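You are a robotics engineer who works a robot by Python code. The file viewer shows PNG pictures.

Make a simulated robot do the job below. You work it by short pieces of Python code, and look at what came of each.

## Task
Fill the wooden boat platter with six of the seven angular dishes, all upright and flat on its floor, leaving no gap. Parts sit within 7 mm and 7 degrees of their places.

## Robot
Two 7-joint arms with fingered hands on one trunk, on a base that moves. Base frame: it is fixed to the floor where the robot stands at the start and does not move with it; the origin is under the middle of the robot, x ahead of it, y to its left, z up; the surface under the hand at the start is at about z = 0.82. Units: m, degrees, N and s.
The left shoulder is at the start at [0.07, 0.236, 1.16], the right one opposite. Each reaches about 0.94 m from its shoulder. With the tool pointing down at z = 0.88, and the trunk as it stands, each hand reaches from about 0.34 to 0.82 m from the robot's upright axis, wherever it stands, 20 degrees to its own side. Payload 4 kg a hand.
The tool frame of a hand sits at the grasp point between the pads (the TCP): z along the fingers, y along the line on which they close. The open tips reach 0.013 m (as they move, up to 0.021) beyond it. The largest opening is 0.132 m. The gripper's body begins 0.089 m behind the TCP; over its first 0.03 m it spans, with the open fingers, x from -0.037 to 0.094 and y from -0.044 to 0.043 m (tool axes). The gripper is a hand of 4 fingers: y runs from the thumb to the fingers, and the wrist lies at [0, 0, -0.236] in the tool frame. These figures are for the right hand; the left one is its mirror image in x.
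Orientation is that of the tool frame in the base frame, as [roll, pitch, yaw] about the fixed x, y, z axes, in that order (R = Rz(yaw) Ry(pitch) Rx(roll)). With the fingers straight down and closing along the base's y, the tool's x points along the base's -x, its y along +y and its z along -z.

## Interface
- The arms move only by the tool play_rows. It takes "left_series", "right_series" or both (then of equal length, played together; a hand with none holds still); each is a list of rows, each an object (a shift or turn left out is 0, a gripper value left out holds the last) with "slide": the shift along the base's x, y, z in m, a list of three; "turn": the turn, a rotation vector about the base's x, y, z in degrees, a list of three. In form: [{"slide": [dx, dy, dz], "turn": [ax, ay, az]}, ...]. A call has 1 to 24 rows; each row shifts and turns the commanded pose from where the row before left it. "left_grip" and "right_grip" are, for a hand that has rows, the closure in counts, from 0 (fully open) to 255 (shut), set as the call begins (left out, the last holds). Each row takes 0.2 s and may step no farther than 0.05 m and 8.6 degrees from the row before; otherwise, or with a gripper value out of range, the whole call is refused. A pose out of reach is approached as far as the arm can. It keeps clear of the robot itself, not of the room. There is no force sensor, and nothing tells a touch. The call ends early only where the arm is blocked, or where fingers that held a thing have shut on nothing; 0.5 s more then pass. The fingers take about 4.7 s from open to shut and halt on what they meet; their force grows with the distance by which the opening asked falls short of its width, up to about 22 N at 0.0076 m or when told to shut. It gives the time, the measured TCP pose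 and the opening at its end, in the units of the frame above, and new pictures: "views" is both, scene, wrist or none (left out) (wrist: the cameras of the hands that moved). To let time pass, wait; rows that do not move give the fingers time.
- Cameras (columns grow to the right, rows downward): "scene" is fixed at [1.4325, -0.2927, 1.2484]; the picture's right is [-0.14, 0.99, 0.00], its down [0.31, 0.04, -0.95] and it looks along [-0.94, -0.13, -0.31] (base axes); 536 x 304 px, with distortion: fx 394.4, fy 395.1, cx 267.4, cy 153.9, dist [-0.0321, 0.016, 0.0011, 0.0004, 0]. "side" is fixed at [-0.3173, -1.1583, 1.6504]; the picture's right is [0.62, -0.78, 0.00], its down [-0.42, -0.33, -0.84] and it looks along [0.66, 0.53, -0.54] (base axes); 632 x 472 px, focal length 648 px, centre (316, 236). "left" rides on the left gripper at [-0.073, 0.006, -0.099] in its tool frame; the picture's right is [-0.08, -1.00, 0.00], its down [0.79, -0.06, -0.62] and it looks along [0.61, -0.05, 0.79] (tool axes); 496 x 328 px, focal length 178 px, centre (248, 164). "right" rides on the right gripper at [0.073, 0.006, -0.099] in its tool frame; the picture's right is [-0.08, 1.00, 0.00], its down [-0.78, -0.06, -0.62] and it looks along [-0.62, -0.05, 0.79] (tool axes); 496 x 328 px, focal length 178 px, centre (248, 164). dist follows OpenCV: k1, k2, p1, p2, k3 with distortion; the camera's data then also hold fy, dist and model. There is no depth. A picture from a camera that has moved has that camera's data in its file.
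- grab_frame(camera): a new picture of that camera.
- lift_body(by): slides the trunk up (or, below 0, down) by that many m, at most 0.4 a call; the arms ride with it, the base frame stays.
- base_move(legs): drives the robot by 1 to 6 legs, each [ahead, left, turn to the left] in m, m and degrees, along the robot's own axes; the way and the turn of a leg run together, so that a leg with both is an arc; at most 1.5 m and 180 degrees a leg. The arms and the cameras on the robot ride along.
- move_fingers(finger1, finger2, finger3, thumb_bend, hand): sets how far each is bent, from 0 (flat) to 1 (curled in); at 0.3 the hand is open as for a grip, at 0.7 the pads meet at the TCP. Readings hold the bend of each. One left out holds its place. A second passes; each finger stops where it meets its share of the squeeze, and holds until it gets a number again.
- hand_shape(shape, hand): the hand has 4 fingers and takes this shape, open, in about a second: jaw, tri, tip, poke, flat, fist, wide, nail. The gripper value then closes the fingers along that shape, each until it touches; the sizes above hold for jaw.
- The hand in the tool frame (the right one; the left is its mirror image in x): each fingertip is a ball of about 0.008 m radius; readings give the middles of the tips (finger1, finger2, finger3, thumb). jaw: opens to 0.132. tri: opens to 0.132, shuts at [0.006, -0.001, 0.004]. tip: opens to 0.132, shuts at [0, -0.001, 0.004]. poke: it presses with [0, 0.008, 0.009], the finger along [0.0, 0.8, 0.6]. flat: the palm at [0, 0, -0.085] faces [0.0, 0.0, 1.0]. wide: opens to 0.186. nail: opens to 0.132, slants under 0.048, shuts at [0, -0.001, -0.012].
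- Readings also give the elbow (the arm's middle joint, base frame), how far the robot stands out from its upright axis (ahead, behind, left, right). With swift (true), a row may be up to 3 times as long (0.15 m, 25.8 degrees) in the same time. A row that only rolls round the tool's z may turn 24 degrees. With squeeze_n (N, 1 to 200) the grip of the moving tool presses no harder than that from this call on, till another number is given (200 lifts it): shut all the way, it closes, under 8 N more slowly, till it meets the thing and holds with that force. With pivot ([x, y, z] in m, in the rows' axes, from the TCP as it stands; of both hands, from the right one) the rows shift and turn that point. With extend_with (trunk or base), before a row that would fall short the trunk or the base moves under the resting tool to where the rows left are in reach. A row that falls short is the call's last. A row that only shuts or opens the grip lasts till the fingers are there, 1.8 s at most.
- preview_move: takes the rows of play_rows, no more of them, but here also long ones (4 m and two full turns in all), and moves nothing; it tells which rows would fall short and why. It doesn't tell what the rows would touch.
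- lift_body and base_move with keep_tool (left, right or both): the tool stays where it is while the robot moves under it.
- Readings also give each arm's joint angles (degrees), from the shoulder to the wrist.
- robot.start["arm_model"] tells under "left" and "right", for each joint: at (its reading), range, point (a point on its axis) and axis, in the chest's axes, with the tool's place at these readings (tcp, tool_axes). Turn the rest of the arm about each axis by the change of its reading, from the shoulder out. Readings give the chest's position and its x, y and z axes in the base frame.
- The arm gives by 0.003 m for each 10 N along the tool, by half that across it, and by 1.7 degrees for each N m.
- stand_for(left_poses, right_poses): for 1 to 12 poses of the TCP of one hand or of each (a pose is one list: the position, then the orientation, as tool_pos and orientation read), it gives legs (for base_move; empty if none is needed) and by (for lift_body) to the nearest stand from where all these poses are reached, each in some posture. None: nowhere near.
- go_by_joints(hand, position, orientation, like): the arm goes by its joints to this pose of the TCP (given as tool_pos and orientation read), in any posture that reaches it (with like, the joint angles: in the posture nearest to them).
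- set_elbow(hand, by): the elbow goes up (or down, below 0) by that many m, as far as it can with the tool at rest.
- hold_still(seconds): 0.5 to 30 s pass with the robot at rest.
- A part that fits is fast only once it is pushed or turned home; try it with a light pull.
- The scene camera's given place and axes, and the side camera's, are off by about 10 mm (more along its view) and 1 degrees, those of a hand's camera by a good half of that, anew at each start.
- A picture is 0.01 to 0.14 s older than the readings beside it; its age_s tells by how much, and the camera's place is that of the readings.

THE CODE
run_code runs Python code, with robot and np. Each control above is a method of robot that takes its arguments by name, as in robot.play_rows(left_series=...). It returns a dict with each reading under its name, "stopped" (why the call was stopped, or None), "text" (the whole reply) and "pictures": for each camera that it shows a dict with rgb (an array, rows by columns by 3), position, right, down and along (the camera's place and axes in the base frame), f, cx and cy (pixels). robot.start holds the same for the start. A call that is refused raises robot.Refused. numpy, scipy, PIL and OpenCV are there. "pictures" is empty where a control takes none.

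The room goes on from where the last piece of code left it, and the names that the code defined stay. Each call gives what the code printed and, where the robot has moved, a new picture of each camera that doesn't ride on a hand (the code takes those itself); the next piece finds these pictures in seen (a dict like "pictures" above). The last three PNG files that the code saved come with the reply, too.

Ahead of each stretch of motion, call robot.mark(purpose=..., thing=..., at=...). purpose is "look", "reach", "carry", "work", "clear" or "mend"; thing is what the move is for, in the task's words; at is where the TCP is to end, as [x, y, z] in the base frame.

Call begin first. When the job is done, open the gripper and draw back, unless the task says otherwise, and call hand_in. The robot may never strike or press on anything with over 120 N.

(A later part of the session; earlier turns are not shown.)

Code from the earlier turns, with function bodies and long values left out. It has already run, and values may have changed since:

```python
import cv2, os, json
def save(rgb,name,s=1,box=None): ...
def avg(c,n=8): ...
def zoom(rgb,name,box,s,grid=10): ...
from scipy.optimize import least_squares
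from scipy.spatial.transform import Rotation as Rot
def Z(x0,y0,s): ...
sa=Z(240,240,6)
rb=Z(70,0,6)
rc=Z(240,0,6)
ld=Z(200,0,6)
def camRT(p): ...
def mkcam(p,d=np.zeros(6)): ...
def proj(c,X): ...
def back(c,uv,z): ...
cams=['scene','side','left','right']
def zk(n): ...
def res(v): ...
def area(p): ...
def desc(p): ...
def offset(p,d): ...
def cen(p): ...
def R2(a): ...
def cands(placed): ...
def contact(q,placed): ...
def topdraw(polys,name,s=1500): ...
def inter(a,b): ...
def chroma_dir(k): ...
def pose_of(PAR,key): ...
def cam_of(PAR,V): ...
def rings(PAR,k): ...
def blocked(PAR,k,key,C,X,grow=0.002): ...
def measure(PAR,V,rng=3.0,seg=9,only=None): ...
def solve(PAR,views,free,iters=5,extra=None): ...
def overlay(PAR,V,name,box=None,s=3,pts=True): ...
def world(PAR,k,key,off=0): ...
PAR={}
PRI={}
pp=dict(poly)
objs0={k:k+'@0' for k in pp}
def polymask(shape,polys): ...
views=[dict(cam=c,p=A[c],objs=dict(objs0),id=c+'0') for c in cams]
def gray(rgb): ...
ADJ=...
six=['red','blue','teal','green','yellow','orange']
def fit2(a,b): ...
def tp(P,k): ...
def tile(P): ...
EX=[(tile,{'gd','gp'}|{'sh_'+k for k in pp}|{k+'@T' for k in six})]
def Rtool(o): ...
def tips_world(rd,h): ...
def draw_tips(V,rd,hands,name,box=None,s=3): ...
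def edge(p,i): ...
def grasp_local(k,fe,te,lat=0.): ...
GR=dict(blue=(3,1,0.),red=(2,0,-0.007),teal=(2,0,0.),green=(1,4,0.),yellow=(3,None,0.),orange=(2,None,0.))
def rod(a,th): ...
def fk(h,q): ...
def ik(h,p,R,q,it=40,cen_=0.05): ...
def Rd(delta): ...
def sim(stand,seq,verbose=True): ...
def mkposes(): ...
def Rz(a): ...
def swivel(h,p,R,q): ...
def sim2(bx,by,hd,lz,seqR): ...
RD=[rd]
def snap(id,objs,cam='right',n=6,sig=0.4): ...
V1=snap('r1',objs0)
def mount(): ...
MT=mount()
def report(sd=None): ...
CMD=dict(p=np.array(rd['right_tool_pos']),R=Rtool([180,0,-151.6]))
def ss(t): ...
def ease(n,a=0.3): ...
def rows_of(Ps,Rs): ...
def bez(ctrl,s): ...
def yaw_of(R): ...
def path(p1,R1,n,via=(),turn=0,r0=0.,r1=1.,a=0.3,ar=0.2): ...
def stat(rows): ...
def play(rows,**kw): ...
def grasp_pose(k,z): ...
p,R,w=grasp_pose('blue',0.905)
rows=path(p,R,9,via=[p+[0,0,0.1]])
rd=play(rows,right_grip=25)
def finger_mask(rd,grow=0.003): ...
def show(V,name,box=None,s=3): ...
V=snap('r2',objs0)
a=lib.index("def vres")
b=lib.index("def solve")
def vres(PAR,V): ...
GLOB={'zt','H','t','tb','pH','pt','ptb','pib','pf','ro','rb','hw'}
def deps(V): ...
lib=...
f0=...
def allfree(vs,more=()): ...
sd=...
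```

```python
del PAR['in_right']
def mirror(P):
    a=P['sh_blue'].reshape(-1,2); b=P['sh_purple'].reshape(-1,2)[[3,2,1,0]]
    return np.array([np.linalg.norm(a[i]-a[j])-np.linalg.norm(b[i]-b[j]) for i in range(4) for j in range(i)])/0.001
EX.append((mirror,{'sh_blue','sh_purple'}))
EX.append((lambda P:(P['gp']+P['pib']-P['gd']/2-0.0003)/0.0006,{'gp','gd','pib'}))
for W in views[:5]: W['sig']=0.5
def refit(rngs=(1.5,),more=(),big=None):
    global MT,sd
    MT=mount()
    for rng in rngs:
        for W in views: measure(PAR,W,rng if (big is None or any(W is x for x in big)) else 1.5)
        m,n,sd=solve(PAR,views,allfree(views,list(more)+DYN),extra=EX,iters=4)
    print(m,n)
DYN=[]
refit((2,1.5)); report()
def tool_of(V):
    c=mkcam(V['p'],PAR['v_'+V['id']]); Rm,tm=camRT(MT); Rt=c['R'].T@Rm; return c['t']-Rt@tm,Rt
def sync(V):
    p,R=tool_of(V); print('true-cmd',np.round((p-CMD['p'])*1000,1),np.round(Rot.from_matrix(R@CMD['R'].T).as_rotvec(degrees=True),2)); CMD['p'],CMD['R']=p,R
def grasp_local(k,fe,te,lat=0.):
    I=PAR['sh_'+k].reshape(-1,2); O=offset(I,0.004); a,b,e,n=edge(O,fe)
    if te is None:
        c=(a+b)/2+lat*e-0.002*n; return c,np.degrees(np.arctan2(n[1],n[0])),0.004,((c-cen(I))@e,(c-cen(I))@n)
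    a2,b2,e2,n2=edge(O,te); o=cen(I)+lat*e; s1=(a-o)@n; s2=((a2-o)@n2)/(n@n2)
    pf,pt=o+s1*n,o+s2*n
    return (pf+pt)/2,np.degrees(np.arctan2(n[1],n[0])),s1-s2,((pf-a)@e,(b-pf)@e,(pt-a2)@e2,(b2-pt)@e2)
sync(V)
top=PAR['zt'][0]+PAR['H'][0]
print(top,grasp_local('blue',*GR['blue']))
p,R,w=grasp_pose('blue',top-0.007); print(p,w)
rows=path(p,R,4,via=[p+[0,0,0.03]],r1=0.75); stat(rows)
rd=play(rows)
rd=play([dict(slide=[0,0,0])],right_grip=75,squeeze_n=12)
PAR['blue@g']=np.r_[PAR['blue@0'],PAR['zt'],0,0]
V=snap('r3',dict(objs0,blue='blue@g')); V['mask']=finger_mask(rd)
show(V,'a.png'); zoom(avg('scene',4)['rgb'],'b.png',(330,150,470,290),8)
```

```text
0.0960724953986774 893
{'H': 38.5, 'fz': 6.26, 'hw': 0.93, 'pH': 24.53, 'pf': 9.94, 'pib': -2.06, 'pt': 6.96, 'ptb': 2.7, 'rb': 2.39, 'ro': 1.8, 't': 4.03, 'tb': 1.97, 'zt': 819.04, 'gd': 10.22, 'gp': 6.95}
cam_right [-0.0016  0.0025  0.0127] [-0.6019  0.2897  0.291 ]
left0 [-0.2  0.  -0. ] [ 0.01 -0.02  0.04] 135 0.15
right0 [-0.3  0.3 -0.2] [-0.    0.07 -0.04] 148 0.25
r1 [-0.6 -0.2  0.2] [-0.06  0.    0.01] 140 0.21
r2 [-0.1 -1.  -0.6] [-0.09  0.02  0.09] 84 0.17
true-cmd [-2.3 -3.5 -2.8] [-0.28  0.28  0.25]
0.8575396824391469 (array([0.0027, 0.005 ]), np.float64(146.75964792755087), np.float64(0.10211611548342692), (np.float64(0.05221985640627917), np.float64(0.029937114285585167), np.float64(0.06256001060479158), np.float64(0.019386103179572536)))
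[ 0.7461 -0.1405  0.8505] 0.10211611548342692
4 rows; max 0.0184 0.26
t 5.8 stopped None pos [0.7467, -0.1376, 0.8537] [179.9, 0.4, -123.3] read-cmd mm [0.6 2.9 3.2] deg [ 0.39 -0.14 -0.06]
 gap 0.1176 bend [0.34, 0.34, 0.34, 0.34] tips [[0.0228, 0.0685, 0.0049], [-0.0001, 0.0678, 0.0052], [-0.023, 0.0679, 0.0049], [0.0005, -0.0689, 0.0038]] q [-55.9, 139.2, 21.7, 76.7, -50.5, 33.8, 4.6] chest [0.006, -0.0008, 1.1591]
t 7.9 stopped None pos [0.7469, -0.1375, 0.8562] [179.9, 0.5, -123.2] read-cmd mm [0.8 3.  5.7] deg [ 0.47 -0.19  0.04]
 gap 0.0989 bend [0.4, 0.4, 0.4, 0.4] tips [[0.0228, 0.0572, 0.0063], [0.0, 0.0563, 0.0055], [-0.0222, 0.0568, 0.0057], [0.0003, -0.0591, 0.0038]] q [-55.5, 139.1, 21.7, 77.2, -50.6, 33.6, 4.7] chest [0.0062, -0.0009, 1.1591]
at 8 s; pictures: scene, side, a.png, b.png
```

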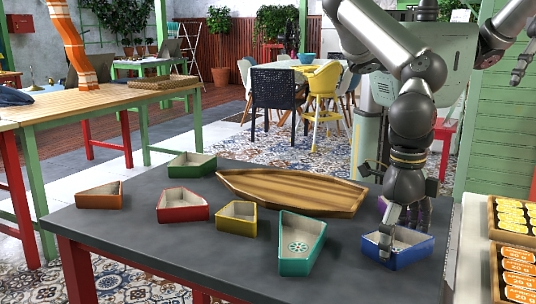

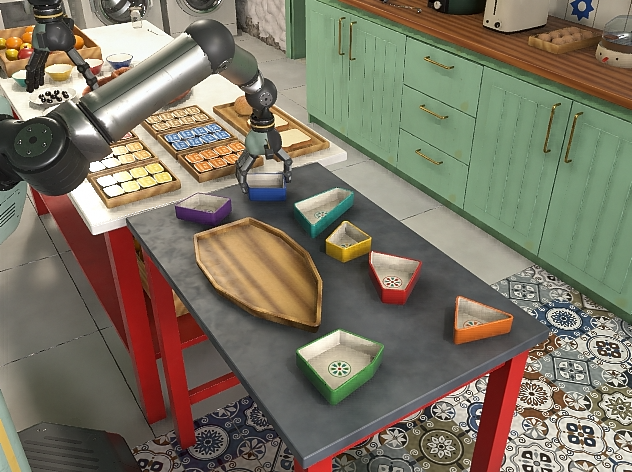

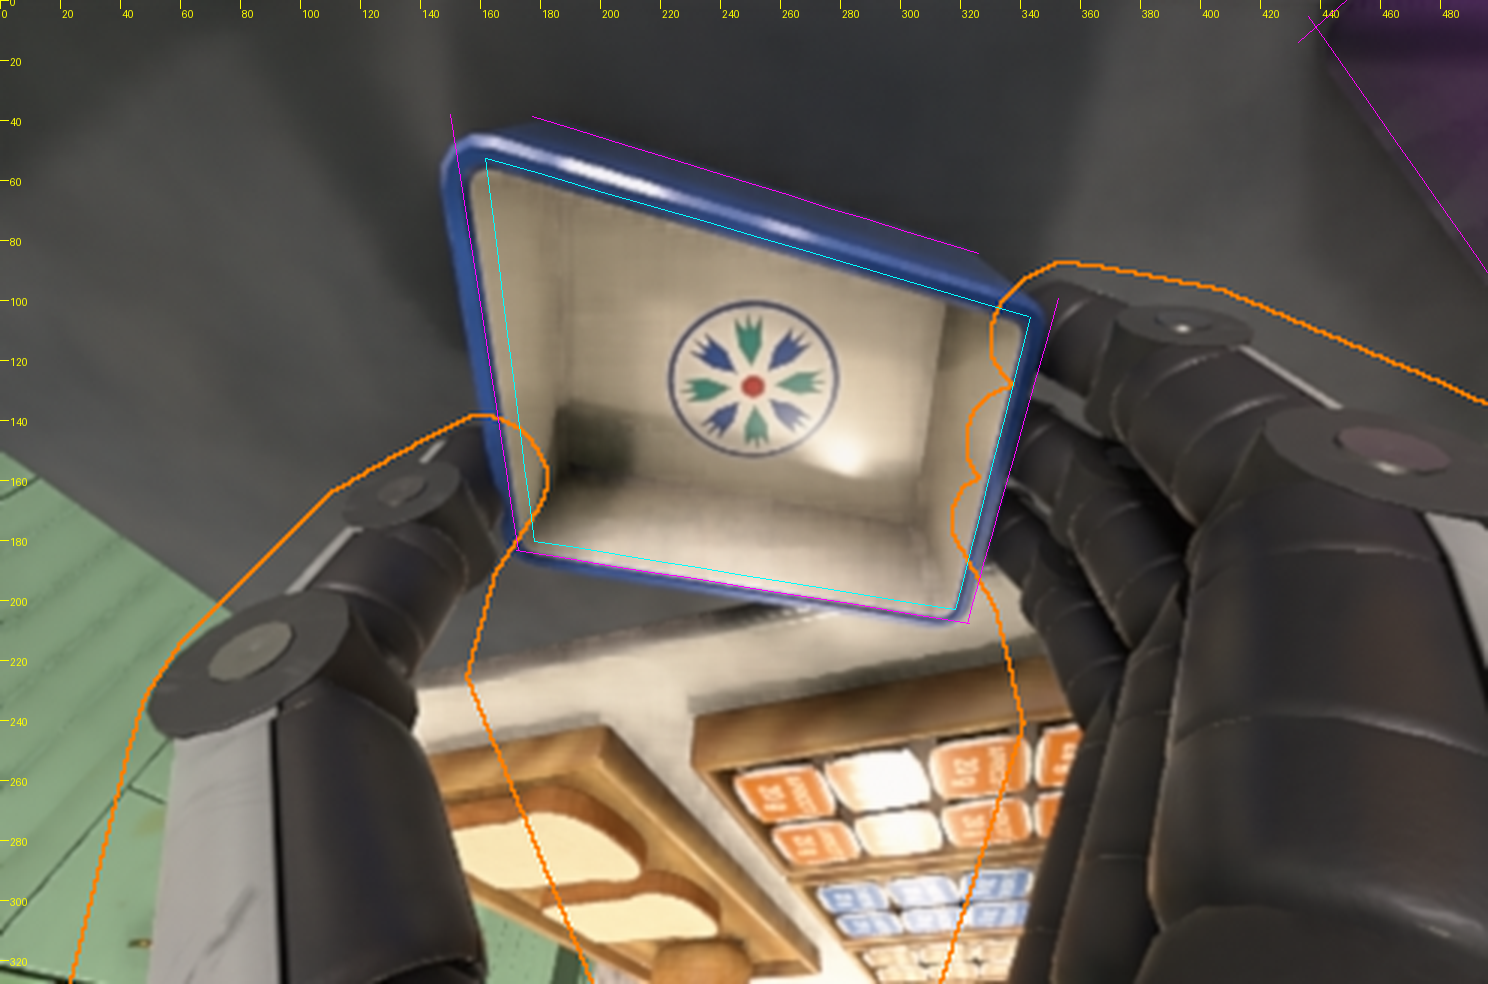

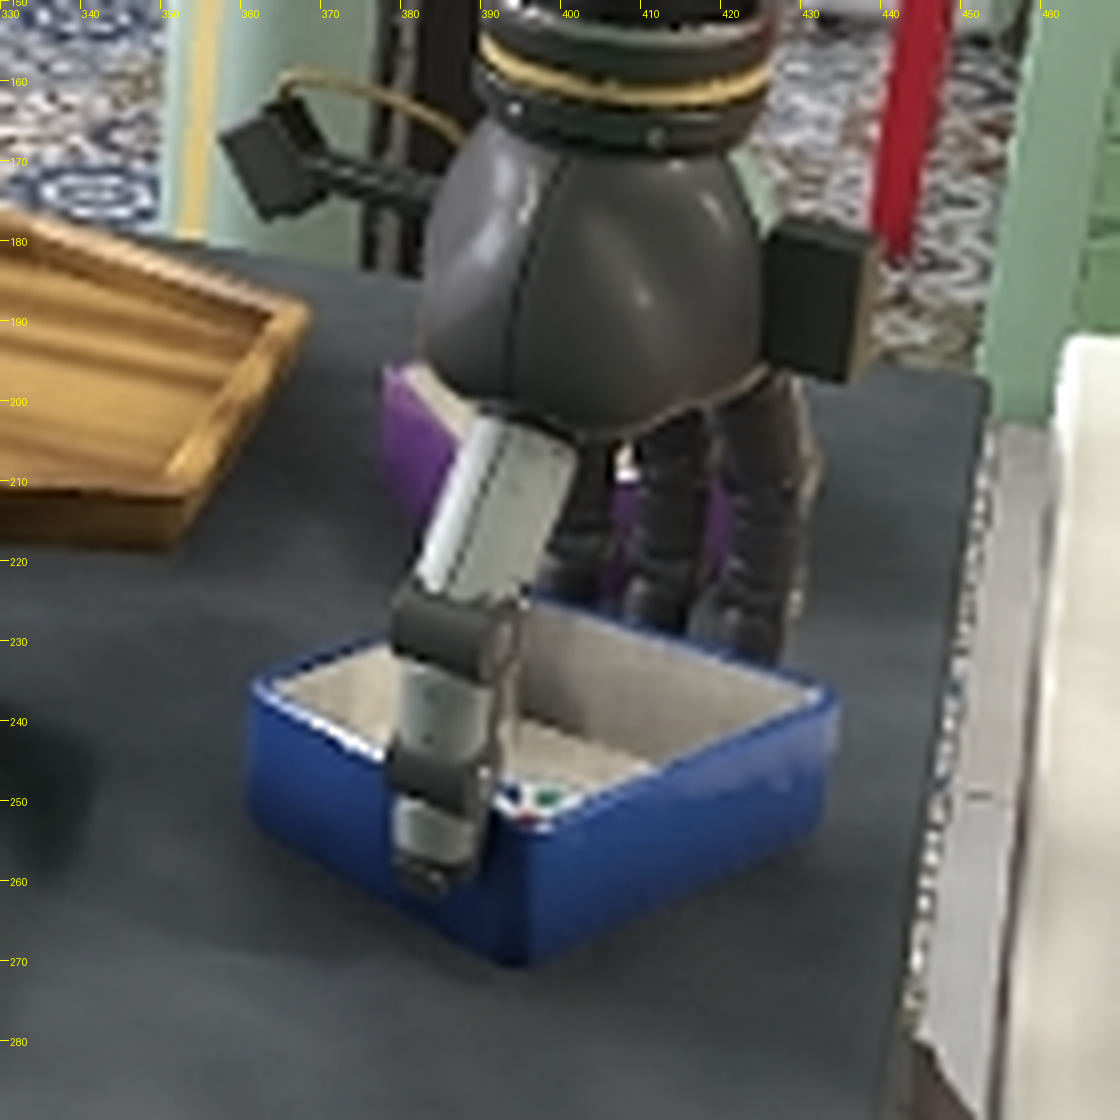

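```python
def fkw(rd):
    p,R,_,_=fk('right',np.array(rd['right_joint angles'])); C=np.array(rd['chest axes']).T; return C@p+np.array(rd['chest position'])
for r_ in [robot.start]+RD: print(np.array(r_['right_tool_pos']),np.round((fkw(r_)-r_['right_tool_pos'])*1000,1))
print('cam-derived',tool_of(V)[0])
del V['mask']
PAR['blue@g']=np.r_[PAR['blue@0'],PAR['zt'],0,0]
def track(vs,free,rngs=(8,5,3,2,1.5),only=None):
    for rng in rngs:
        for W in vs: measure(PAR,W,rng if W['cam']=='right' else min(rng,2.5),only=only)
        m,n,s_=solve(PAR,vs,free,iters=5)
    print('track',round(m,3),n); return s_
s_=track([V],['blue@g'],only=['blue'])
def inhand(V,key):
    p,Rt=tool_of(V); R,t=pose_of(PAR,key); return Rt.T@(t+R[:,2]*PAR['H'][0]-p),Rt.T@R
print(PAR['blue@g']-np.r_[PAR['blue@0'],PAR['zt'],0,0],s_['blue@g']); print(inhand(V,'blue@g'))
S=snap('s3',dict(objs0,blue='blue@g2'),'scene'); S2=snap('d3',dict(objs0,blue='blue@g2'),'side'); PAR['blue@g2']=PAR['blue@0'].copy()
track([S,S2],['blue@g2'],only=['blue']); print(PAR['blue@g2']-PAR['blue@0'])
show(V,'a.png'); draw_tips(S,rd,['right'],'b.png',(330,150,470,290),8)
```

```text
[ 0.4639 -0.4874  1.1152] [-4.5  1.   3.2]
[ 0.6391 -0.207   1.1154] [-3.6 -0.1  2.6]
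[ 0.7439 -0.1459  0.9026] [-2.6  0.6  3.6]
[ 0.7467 -0.1376  0.8537] [-0.5 -1.8  3.5]
[ 0.7469 -0.1375  0.8562] [-1.7 -1.2  2.5]
cam-derived [ 0.7473 -0.139   0.8544]
track 0.135 98
[ 0.0019 -0.0006 -0.0004  0.0023 -0.0014 -0.0048] [0.0001 0.0001 0.0016 0.0001 0.0032 0.0026]
(array([ 0.0071, -0.0021, -0.0055]), array([[-0.5475, -0.8368, -0.0063],
       [-0.8368,  0.5474,  0.0074],
       [-0.0027,  0.0094, -1.    ]]))
track 0.289 26
[-0.001  -0.0033  0.0226]
at 8 s; pictures: a.png, b.png
```

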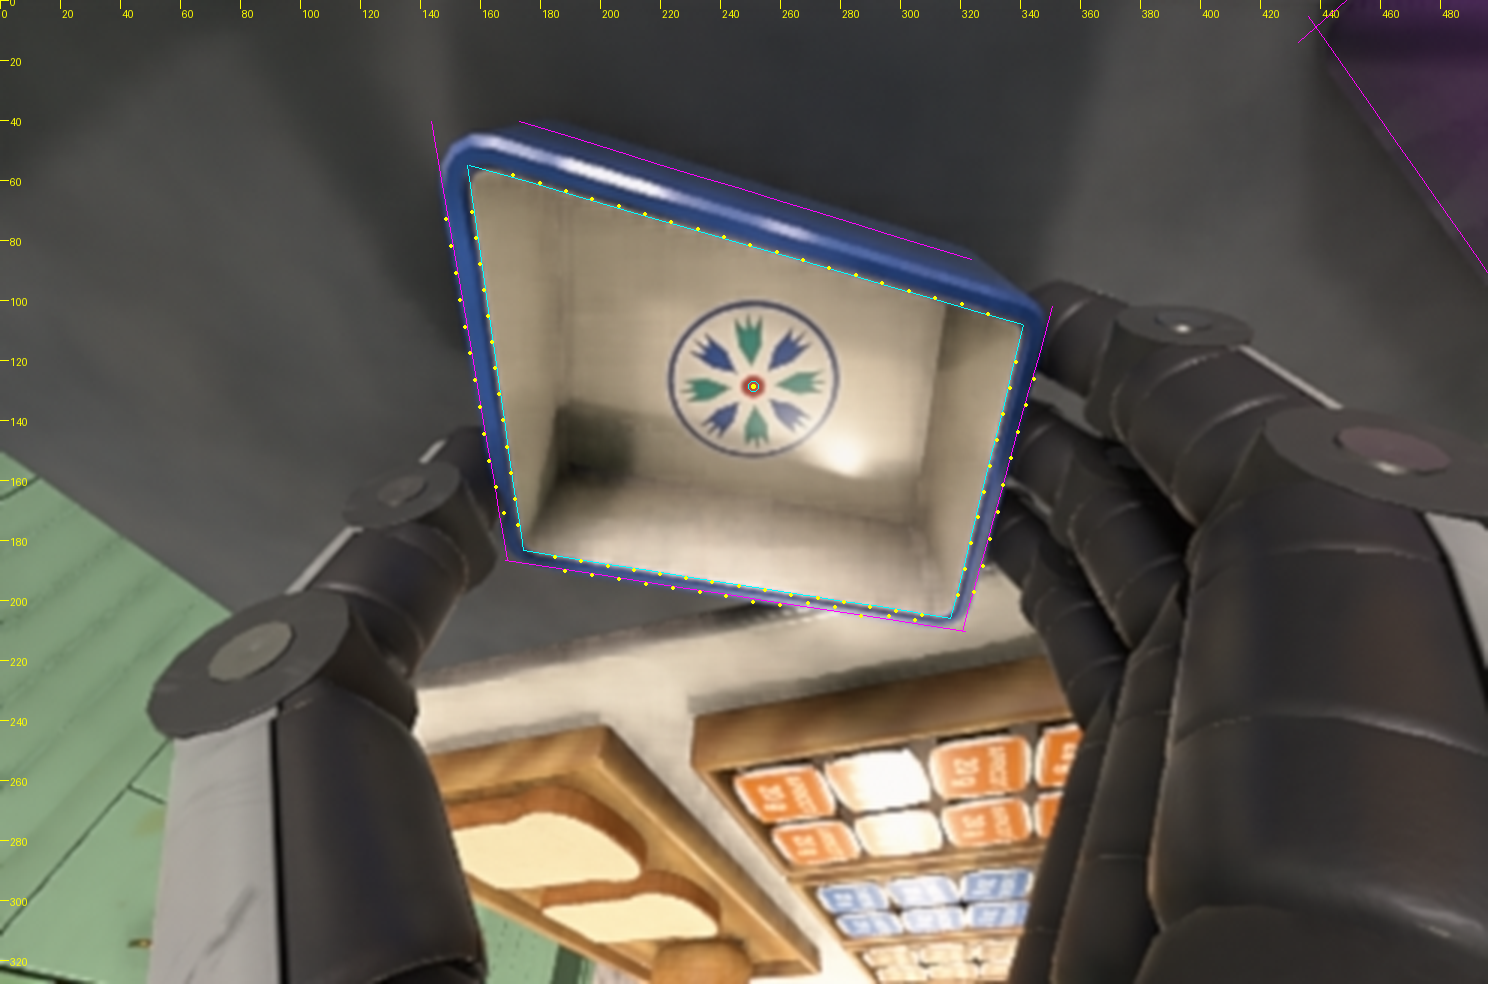

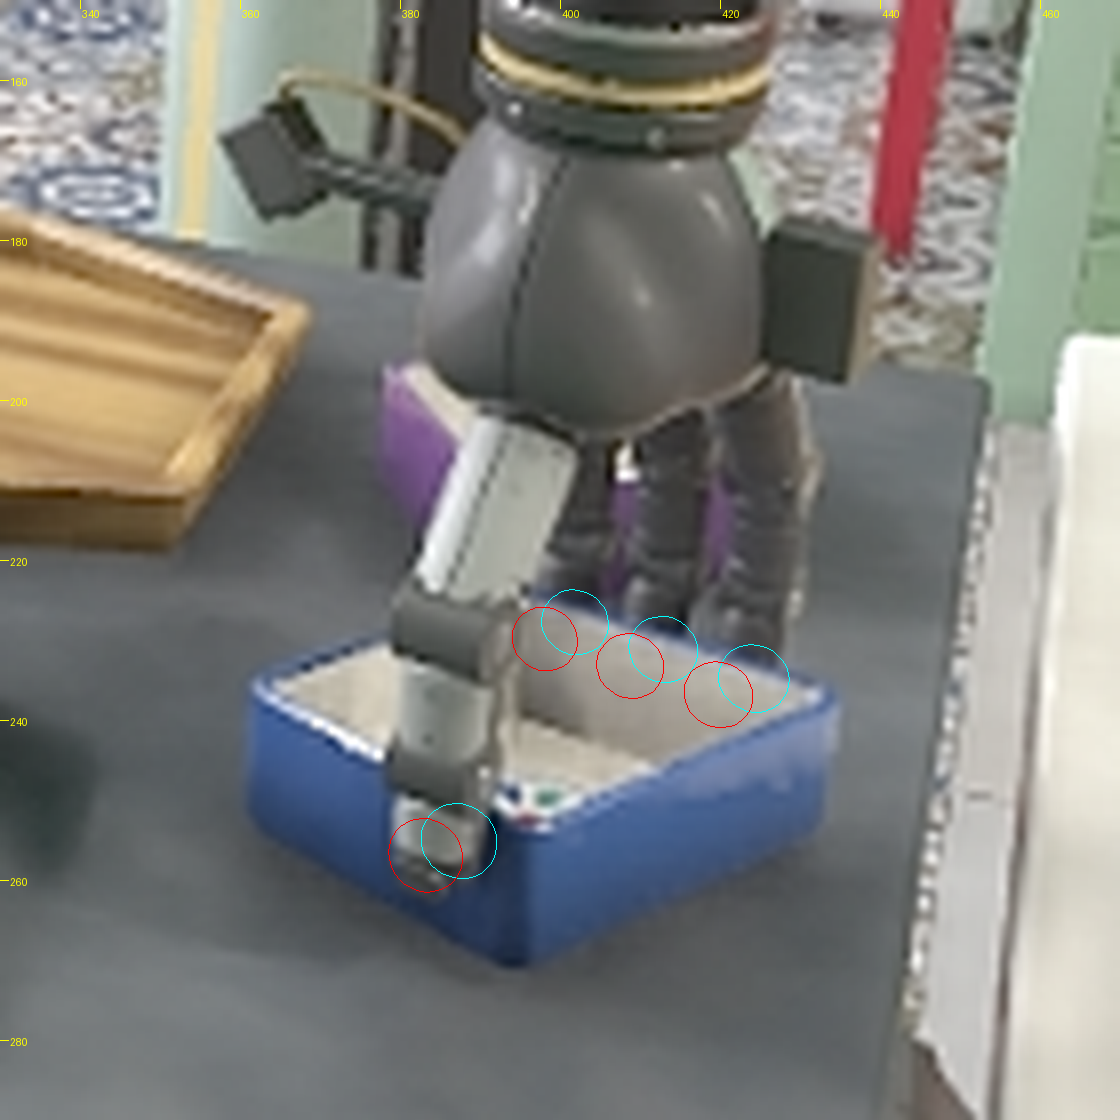

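```python
VP=np.r_[[0.0015]*3,np.radians([0.2]*3)]
for k_ in PRI:
    if k_.startswith('v_'): PRI[k_]=(np.zeros(6),VP)
def snap(id,objs,cam='right',n=6,sig=0.4):
    p=avg(cam,n); V=dict(cam=cam,p=p,objs=dict(objs),id=id,rd=RD[-1],sig=sig)
    if cam in('left','right'): PAR['v_'+id]=np.zeros(6); PRI['v_'+id]=(np.zeros(6),VP)
    return V
# gripped dish still stands on the table
PAR['blue@g']=PAR['blue@g'][:3].copy(); PRI['blue@g']=(PAR['blue@0'].copy(),np.array([0.002,0.002,0.03]))
solve(PAR,[V],['blue@g','v_r3'],iters=10); views.append(V); DYN.append('blue@g')
refit((2,1.5)); report(); sync(V)
def target(k,dz=0.,shift=(0,0,0)):
    T=PAR[k+'@T']; pl=PAR[PLAT]; xy=pl[:2]+R2(pl[2])@T[:2]+np.array(shift[:2])
    return Rz(np.degrees(T[2]+pl[2]+shift[2])),np.r_[xy,PAR['zt'][0]+PAR['pf'][0]+dz]
PLAT='plat@0'
def held(V,key):
    p,Rt=tool_of(V); R,t=pose_of(PAR,key); return Rt.T@R,Rt.T@(t-p)
def tool_for(Hd,Rt_):
    R,t=Rt_; Rt=R@Hd[0].T; return t-Rt@Hd[1],Rt
def set_held(key,V,Hd):
    p,Rt=tool_of(V); R=Rt@Hd[0]; t=p+Rt@Hd[1]; ax=np.cross([0,0,1],R[:,2]); ax*=np.arcsin(np.linalg.norm(ax))/max(np.linalg.norm(ax),1e-9)
    PAR[key]=np.r_[t[:2],np.radians(yaw_of(Rot.from_rotvec(-ax).as_matrix()@R)),t[2],ax[:2]]
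HD=held(V,'blue@g'); print(HD)
p,R=tool_for(HD,target('blue',0.024)); print(p,Rot.from_matrix(R).as_euler('xyz',degrees=True))
p0=CMD['p']; rows=path(p,R,16,via=[p0+[0,0,0.08],p0+[0,0,0.13],p+[0,0,0.09],p+[0,0,0.04]],r0=0.12,r1=0.88); stat(rows)
pv=robot.preview_move(right_series=rows); print(pv['text'])
def held_mask(rd,V,key):
    m=finger_mask(rd); k=key.split('@')[0]; R,t=pose_of(PAR,key); O=offset(PAR['sh_'+k].reshape(-1,2),0.003)
    return m&~polymask(m.shape,[proj(cam_of(PAR,V),np.c_[O,np.full(len(O),PAR['H'][0])]@R.T+t)])
if pv['text'].startswith('every row'):
    robot.mark(purpose='carry',thing='blue angular dish',at=[float(x) for x in p-[0,0,0.024]])
    rd=play(rows)
    V=snap('r4',dict(objs0,blue='blue@h1')); set_held('blue@h1',V,HD); V['mask']=held_mask(rd,V,'blue@h1')
    track([V],['blue@h1','v_r4'],rngs=(5,4,3,2,1.5)); print(PAR['v_r4'],held(V,'blue@h1'))
    show(V,'a.png'); save(V['p']['rgb'],'b.png',3)
```

```text
0.09391512892643328 993
{'H': 38.41, 'fz': 6.2, 'hw': 0.92, 'pH': 24.52, 'pf': 9.94, 'pib': -2.05, 'pt': 6.95, 'ptb': 2.66, 'rb': 2.41, 'ro': 1.74, 't': 4.13, 'tb': 1.99, 'zt': 819.93, 'gd': 10.27, 'gp': 6.89}
cam_right [-0.0014  0.0027  0.0129] [-0.5868  0.234   0.2842]
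right0 [-0.6  0.8 -0.6] [-0.05  0.15 -0.03] 146 0.24
r1 [-1.7 -0.2 -0.3] [-0.1   0.01  0.01] 143 0.26
r2 [-0.6 -1.5 -1.8] [-0.02  0.08  0.11] 84 0.17
r3 [ 0.4 -1.3  0.8] [-0.08 -0.06 -0.04] 98 0.25
true-cmd [0.3 1.5 2.5] [ 0.44 -0.03  0.04]
(array([[-0.548 , -0.8365, -0.0067],
       [-0.8365,  0.5479,  0.0038],
       [ 0.0005,  0.0077, -1.    ]]), array([ 0.0064, -0.0019,  0.0331]))
[ 0.4892 -0.2367  0.887 ] [179.7841   0.3841 160.7804]
16 rows; max 0.0333 7.86
every row is in reach
right fingertips at the last pose, as now bent (base frame): [[0.487, -0.174, 0.882], [0.508, -0.181, 0.883], [0.53, -0.189, 0.884], [0.47, -0.291, 0.885]]
t 11.4 stopped None pos [0.4885, -0.2354, 0.8897] [-179.6, 0.4, 160.6] read-cmd mm [-0.7  1.3  2.7] deg [-0.59  0.19 -0.18]
 gap 0.0989 bend [0.4, 0.4, 0.4, 0.4] tips [[0.0228, 0.0572, 0.0063], [0.0, 0.0563, 0.0055], [-0.0222, 0.0568, 0.0057], [0.0003, -0.0591, 0.0038]] q [9.9, 116.2, -18.5, 135.6, -66.5, 12.2, 89.6] chest [0.0039, -0.0002, 1.1596]
track 0.15 196
[-0.0005  0.0025 -0.      0.0003  0.0072 -0.0013] (array([[-0.5468, -0.8373, -0.0056],
       [-0.8373,  0.5468,  0.0064],
       [-0.0023,  0.0082, -1.    ]]), array([ 0.0064, -0.0019,  0.0331]))
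at 11 s; pictures: scene, side, a.png, b.png
```

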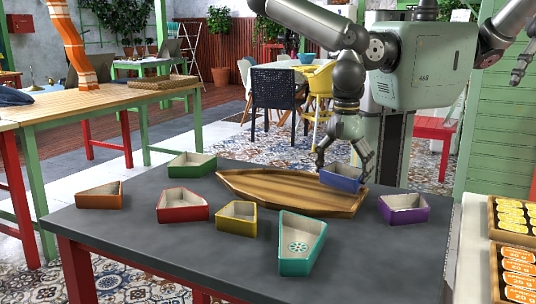

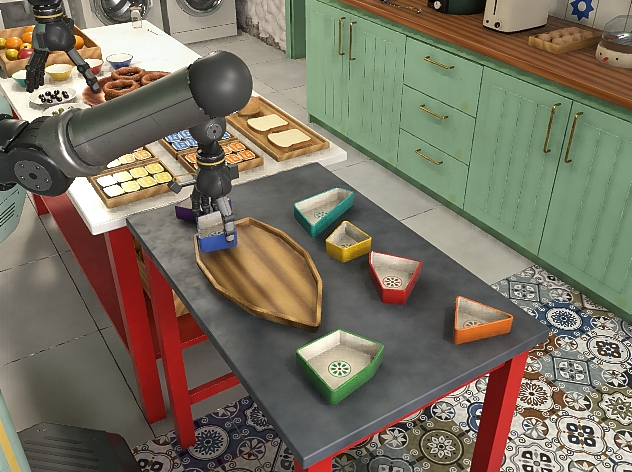

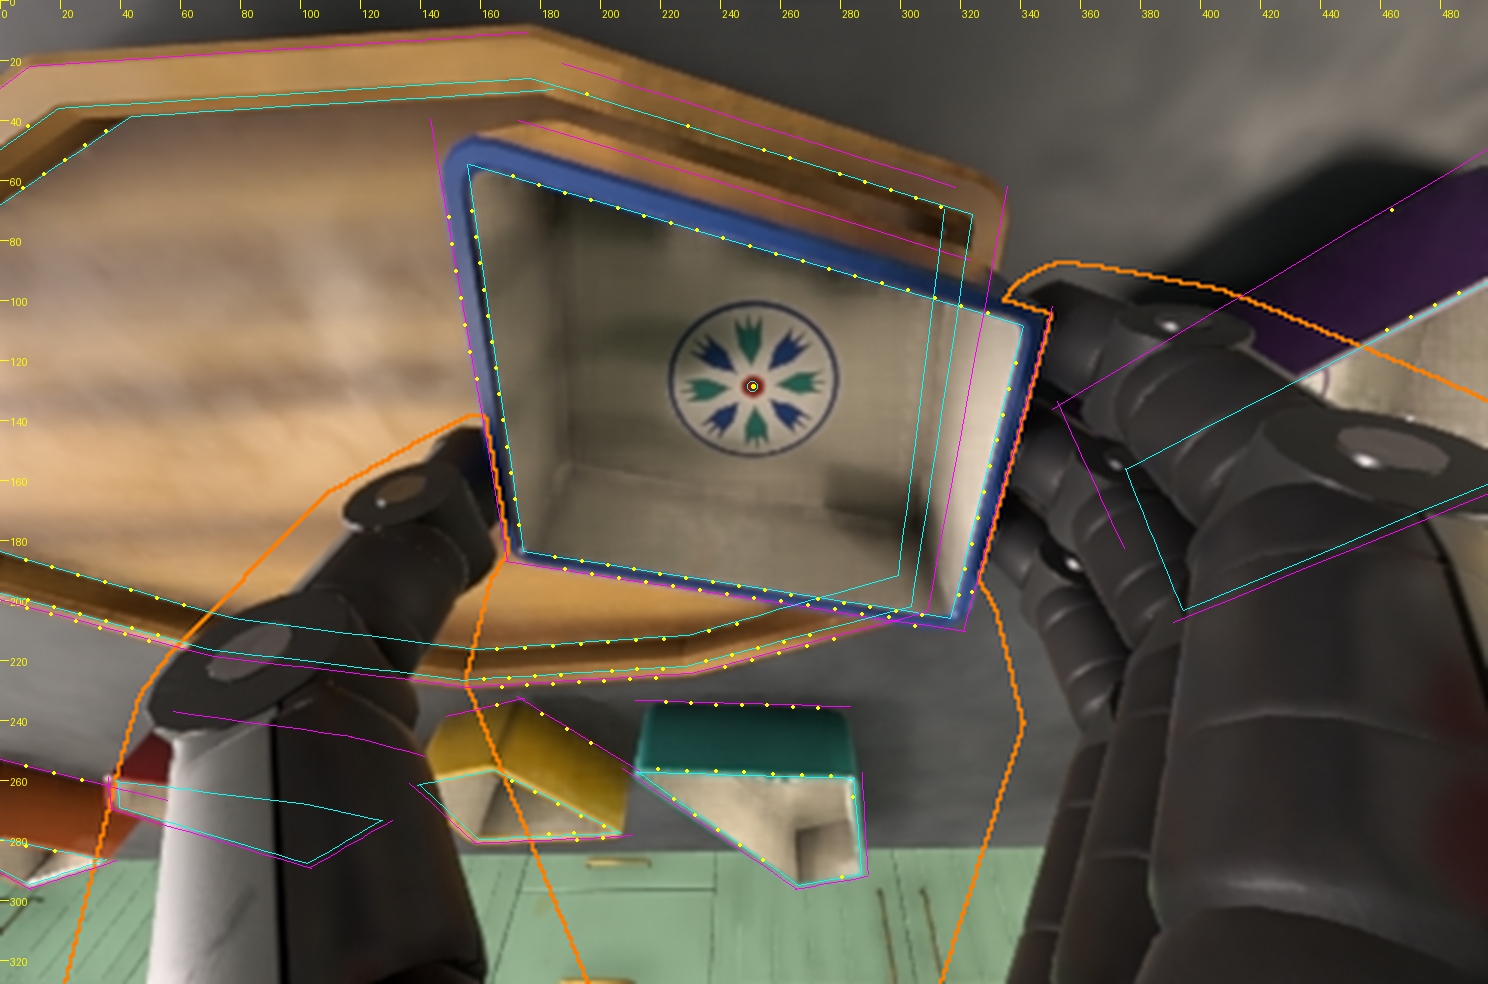

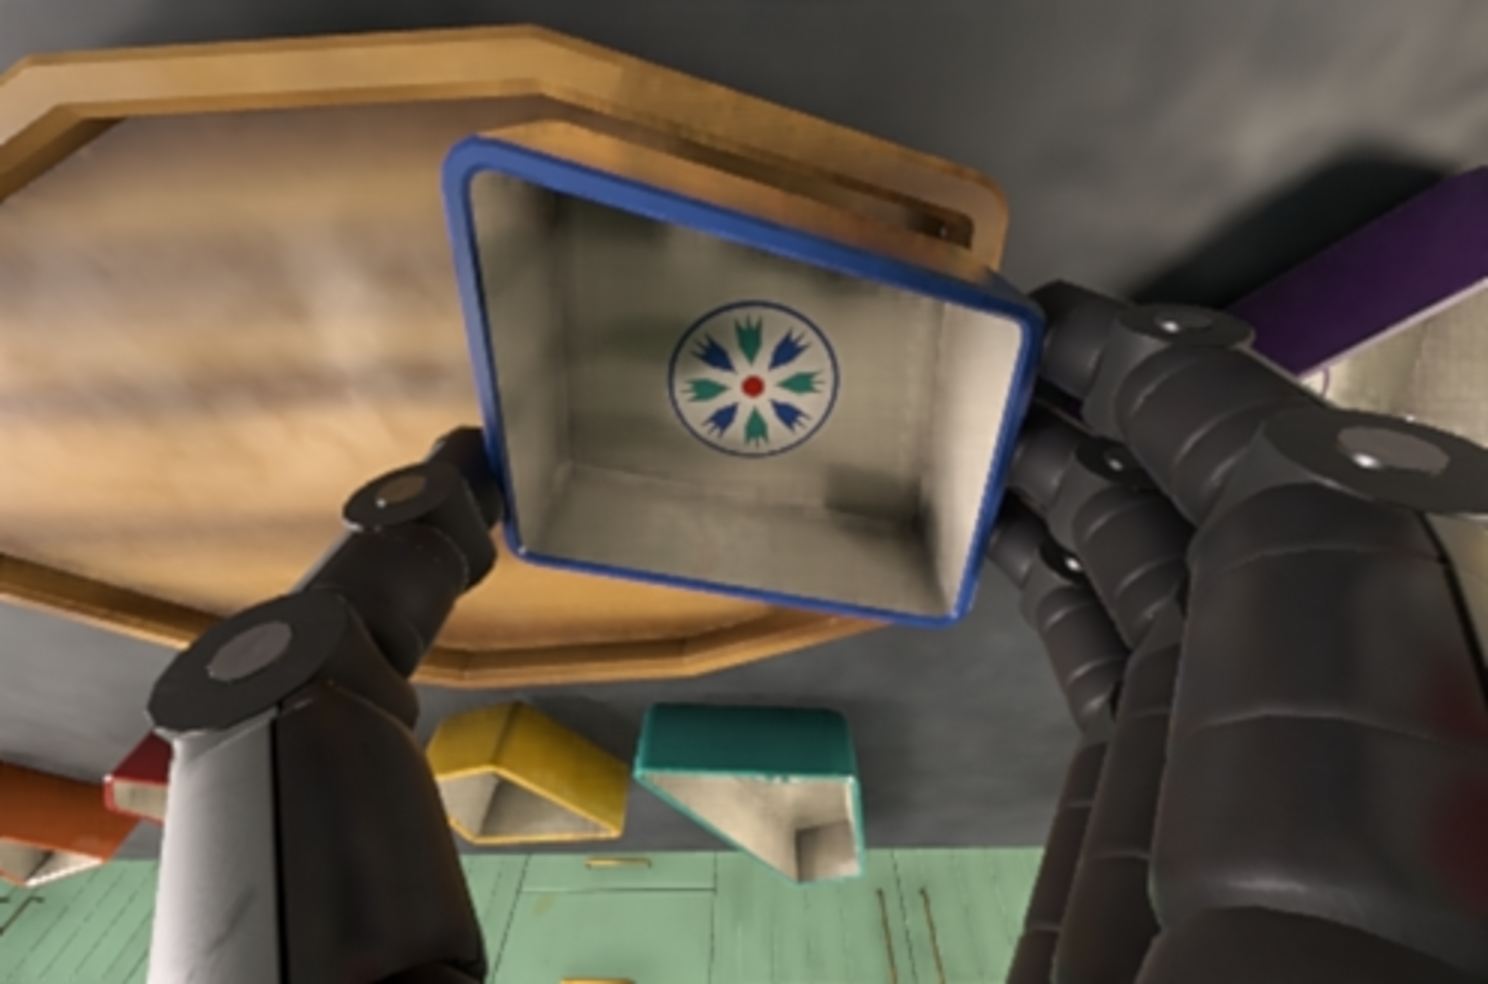

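```python
lib=open('lib.py').read()
lib=lib.replace("""        for a,b in rings(PAR,k).items(): out[a]=np.stack([b,np.roll(b,-1,0)],1)@R.T+t
        return out""","""        cn=np.sum((c[:2]-I)*n,1); M=offset(I,1.)-I; H,pt,pc,pib=[PAR[x][0] for x in('pH','pt','pc','pib')]
        for ty,o,z in(('it',0,H),('ot',pt,H-pc),('ob',PAR['ptb'][0],0.001),('ib',pib,PAR['pf'][0]),('ic',pib,H-PAR['ph'][0])):
            q=np.tile([o,z],(len(I),1))
            if ty=='ot': q[-(cn-pt)>c[2]-H]=(pt-pc,H)
            B=I+o*M; d=np.c_[n*(q[:,:1]-o),q[:,1]]; B=np.c_[B,np.zeros(len(B))]
            out[ty]=np.stack([B+d,np.roll(B,-1,0)+d],1)@R.T+t
        return out""")
lib=lib.replace("""                if ty=='ot' and front: continue
                if ty=='ob' and not front: continue
""","""                vv=c['t']-rg['ot'][i,0]; uu=nw*(vv@R[:,2])-R[:,2]*(vv@nw); low=(rg['ob'][i,0]-rg['ot'][i,0])@uu/np.linalg.norm(uu)
                if ty=='ot' and (low>-0.001 or (front and k!='plat')): continue
                if ty=='ob' and (low<0.003 or len(PAR[key])==6 and V['cam']=='right'): continue
                if ty=='ic' and not(0<(vv@nw+0.009)<0.45*(vv@R[:,2])): continue
                if ty=='ib' and (c['t']-rg['ib'][i,0])@nw>0: continue
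""")
lib=lib.replace("                    if ty=='ib' and abs(","                    if ty=='ic' and ppm<1: continue\n                    if ty=='ib' and abs(")
lib=lib.replace("[(gl,8,0.6)] if ty=='it' else","[(gl,4,0.7)] if ty=='it' else [(gl,4,0.7)] if ty=='ic' else")
lib=lib.replace("fs=[(-gl,6,1)] if ty in('ot','ib')","fs=[(-gl,5,1)]+([(np.where(gs<-3,gl,0),4,0.7),(-gc,4,0.5)] if ty=='ot' and ppm>0.8 else []) if ty in('ot','ib')")
lib=lib.replace("GLOB={'fz',","GLOB={'fz','pc','ph',").replace("(ty in('ib','ot') and front): continue","(ty=='ib' and front) or (ty=='ot' and front and k!='plat') or (ty=='ic' and not front): continue")
open('lib.py','w').write(lib); exec(lib)
for n,v_,s_ in [('pc',0.0015,0.001),('ph',0.004,0.001)]:
    PAR[n]=np.array([v_]); PRI[n]=(np.array([v_]),s_)
PAR['pt'][0]=0.0078
views.append(V); DYN.append('blue@h1')
refit((4,3,2,1.5,1.5),big=[V]); report()
def gaps(state):
    Q={k:world(PAR,k,key,PAR['t'][0] if k!='plat' else PAR['pib'][0]) for k,key in state.items()}; out=[]
    for a,i,b,j in ADJ:
        if a in Q and b in Q:
            p=Q[a][[i,(i+1)%len(Q[a])]]; _,_,e,n=edge(Q[b],j); d=(p-Q[b][j])@n*(-1 if b=='plat' else 1)
            out.append(f"{a}{i}-{b}{j}: {d[0]*1000:.1f} {d[1]*1000:.1f}")
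    print(' | '.join(out))
def err(k,key):
    R,t=pose_of(PAR,key); R1,t1=target(k); print(key,'off mm',np.round((t-t1)*1000,1),'deg',np.round(Rot.from_matrix(R@R1.T).as_rotvec(degrees=True),2))
err('blue','blue@h1'); gaps({'plat':PLAT,'blue':'blue@h1'}); print(sd['blue@h1']); print(tool_of(V)[0]-CMD['p'])
show(V,'a.png',(0,0,380,300),4)
```

```text
0.09521633918177377 1232
{'H': 38.1, 'fz': 5.92, 'hw': 0.9, 'pH': 25.2, 'pc': 2.11, 'pf': 10.87, 'ph': 3.5, 'pib': -2.62, 'pt': 7.67, 'ptb': 2.86, 'rb': 2.26, 'ro': 1.67, 't': 4.13, 'tb': 1.84, 'zt': 819.58, 'gd': 9.07, 'gp': 6.86}
cam_right [-0.0012  0.0029  0.013 ] [-0.6006  0.321   0.3394]
r1 [-1.2 -0.3  0. ] [-0.12 -0.09  0.06] 135 0.21
r2 [-0.4 -1.6 -1.6] [-0.02  0.03  0.14] 84 0.17
r3 [ 0.4 -1.5  1.2] [-0.08 -0.09 -0.06] 98 0.18
r4 [-1.3  2.3  0.4] [ 0.01  0.25 -0.01] 250 0.23
blue@h1 off mm [ 1.3 -1.1 26.2] deg [-0.71  0.44 -0.38]
blue3-plat4: 1.1 0.6 | blue0-plat5: 2.1 1.4
[0.0011 0.0011 0.004  0.0012 0.0046 0.0046]
[ 0.0012 -0.0009  0.0028]
at 11 s; pictures: a.png
```

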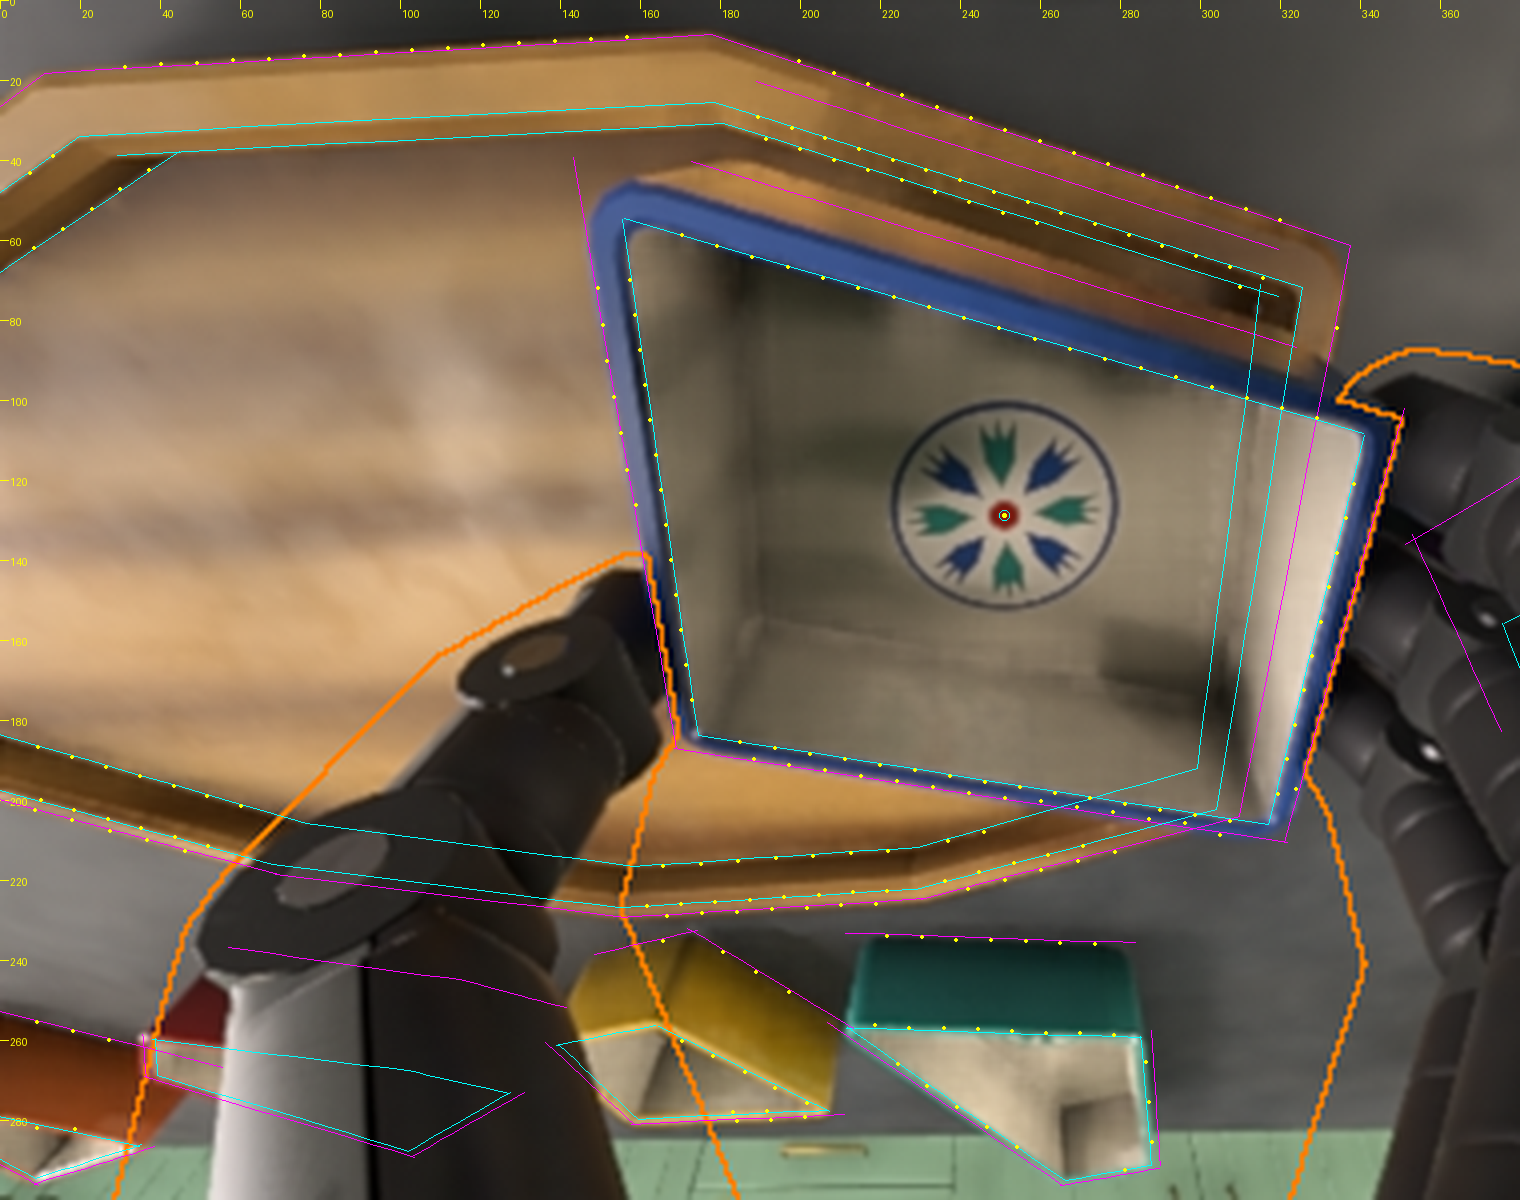

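```python
def pose_by_gaps(k,state,gp=0.0008,gd=0.002,wd=1.0):
    Q={n:world(PAR,n,key,PAR['t'][0] if n!='plat' else PAR['pib'][0]) for n,key in state.items() if n!=k}; O=offset(PAR['sh_'+k].reshape(-1,2),PAR['t'][0]); R,t=target(k); x0=np.r_[t[:2],np.radians(yaw_of(R))]
    def f(x):
        Q[k]=O@R2(x[2]).T+x[:2]; r=[]
        for a,i,b,j in ADJ:
            if a in Q and b in Q and k in(a,b):
                p=Q[a][[i,(i+1)%len(Q[a])]]; q0,q1,e,n=edge(Q[b],j)
                s=(p-q0)@e; d=(p-q0)@n; d=d[0]+(d[1]-d[0])*(np.clip(s,0,(q1-q0)@e)-s[0])/(s[1]-s[0])
                r+=list(-d-gp if b=='plat' else (d-gd)*wd)
        return np.r_[r,0.05*(x-x0)*[1,1,0.05]]*1000
    x=least_squares(f,x0).x; f(x); PAR['tmp@P']=x; gaps(dict(state,**{k:'tmp@P'})); print('vs tiling',np.round((x-x0)*[1000,1000,57.3],1))
    return lambda dz=0.:(Rz(np.degrees(x[2])),np.r_[x[:2],PAR['zt'][0]+PAR['pf'][0]+dz])
R_,t_=pose_of(PAR,'blue@h1'); I=PAR['sh_blue'].reshape(-1,2)
print(proj(cam_of(PAR,V),np.c_[I,np.full(4,PAR['fz'][0])]@R_.T+t_)*3)
ST={'plat':PLAT}
goal=pose_by_gaps('blue',ST); sync(V); HD=held(V,'blue@h1')
p,R=tool_for(HD,goal(0.0005)); rows=path(p,R,4,via=[p+[0,0,0.02]],r1=0.5); stat(rows)
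rd=play(rows)
V=snap('r5',dict(objs0,blue='blue@h2')); set_held('blue@h2',V,HD); V['mask']=held_mask(rd,V,'blue@h2')
def locate(V,key,HD):
    # start from the commanded pose, then fit camera and dish
    p,Rt=tool_of(V); c=mkcam(V['p']); Rm,tm=camRT(MT); Rc=Rm@CMD['R'].T; tc=CMD['p']+CMD['R']@tm
    PAR['v_'+V['id']]=np.r_[0.6*c['R']@(tc-c['t']),0.3*Rot.from_matrix(Rc@c['R'].T).as_rotvec()]
    if key: set_held(key,V,HD); V['mask']=held_mask(V['rd'],V,key)
    else: V['mask']=finger_mask(V['rd'])
    track([V],[key,'v_'+V['id']],rngs=(5,4,3,2,1.5)); print('v',np.round(PAR['v_'+V['id']]*np.r_[[1000]*3,[57.3]*3],2))
    p,Rt=tool_of(V); print('true-cmd',np.round((p-CMD['p'])*1000,1),np.round(Rot.from_matrix(Rt@CMD['R'].T).as_rotvec(degrees=True),2))
    if key: H2=held(V,key); print('in-hand change',np.round((H2[1]-HD[1])*1000,1),np.round(Rot.from_matrix(H2[0]@HD[0].T).as_rotvec(degrees=True),2))
locate(V,'blue@h2',HD); err('blue','blue@h2'); gaps(dict(ST,blue='blue@h2'))
show(V,'a.png',(0,0,380,300),4); save(V['p']['rgb'],'b.png',3)
```

```text
[[961.9672 271.1468]
 [537.0479 142.2281]
 [561.8129 469.4954]
 [918.6851 533.1126]]
blue3-plat4: 0.8 0.8 | blue0-plat5: 0.8 0.8
vs tiling [ 0.3 -0.8  0. ]
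true-cmd [ 1.2 -0.9  2.8] [-0.61  0.36 -0.41]
4 rows; max 0.0091 0.46
t 13.3 stopped None pos [0.4892, -0.2352, 0.8627] [179.5, 0.4, 161.1] read-cmd mm [ 0.1  2.5 -1.5] deg [ 0.16 -0.03  0.36]
 gap 0.0989 bend [0.4, 0.4, 0.4, 0.4] tips [[0.0228, 0.0572, 0.0063], [0.0, 0.0563, 0.0055], [-0.0222, 0.0568, 0.0057], [0.0003, -0.0591, 0.0038]] q [8.7, 113.5, -21.7, 135.1, -64.7, 7.6, 88.1] chest [0.0039, -0.0002, 1.1596]
track 0.091 244
v [-2.34  1.5   0.93  0.1   0.25 -0.04]
true-cmd [ 0.3 -0.3 -0.8] [-0.07  0.06  0.18]
in-hand change [0.1 0.1 0.1] [-0.37  0.1  -0.05]
blue@h2 off mm [ 0.4 -1.1 -0.3] deg [0.31 0.04 0.24]
blue3-plat4: 0.7 1.1 | blue0-plat5: 0.9 1.3
at 13 s; pictures: scene, side, a.png, b.png
```

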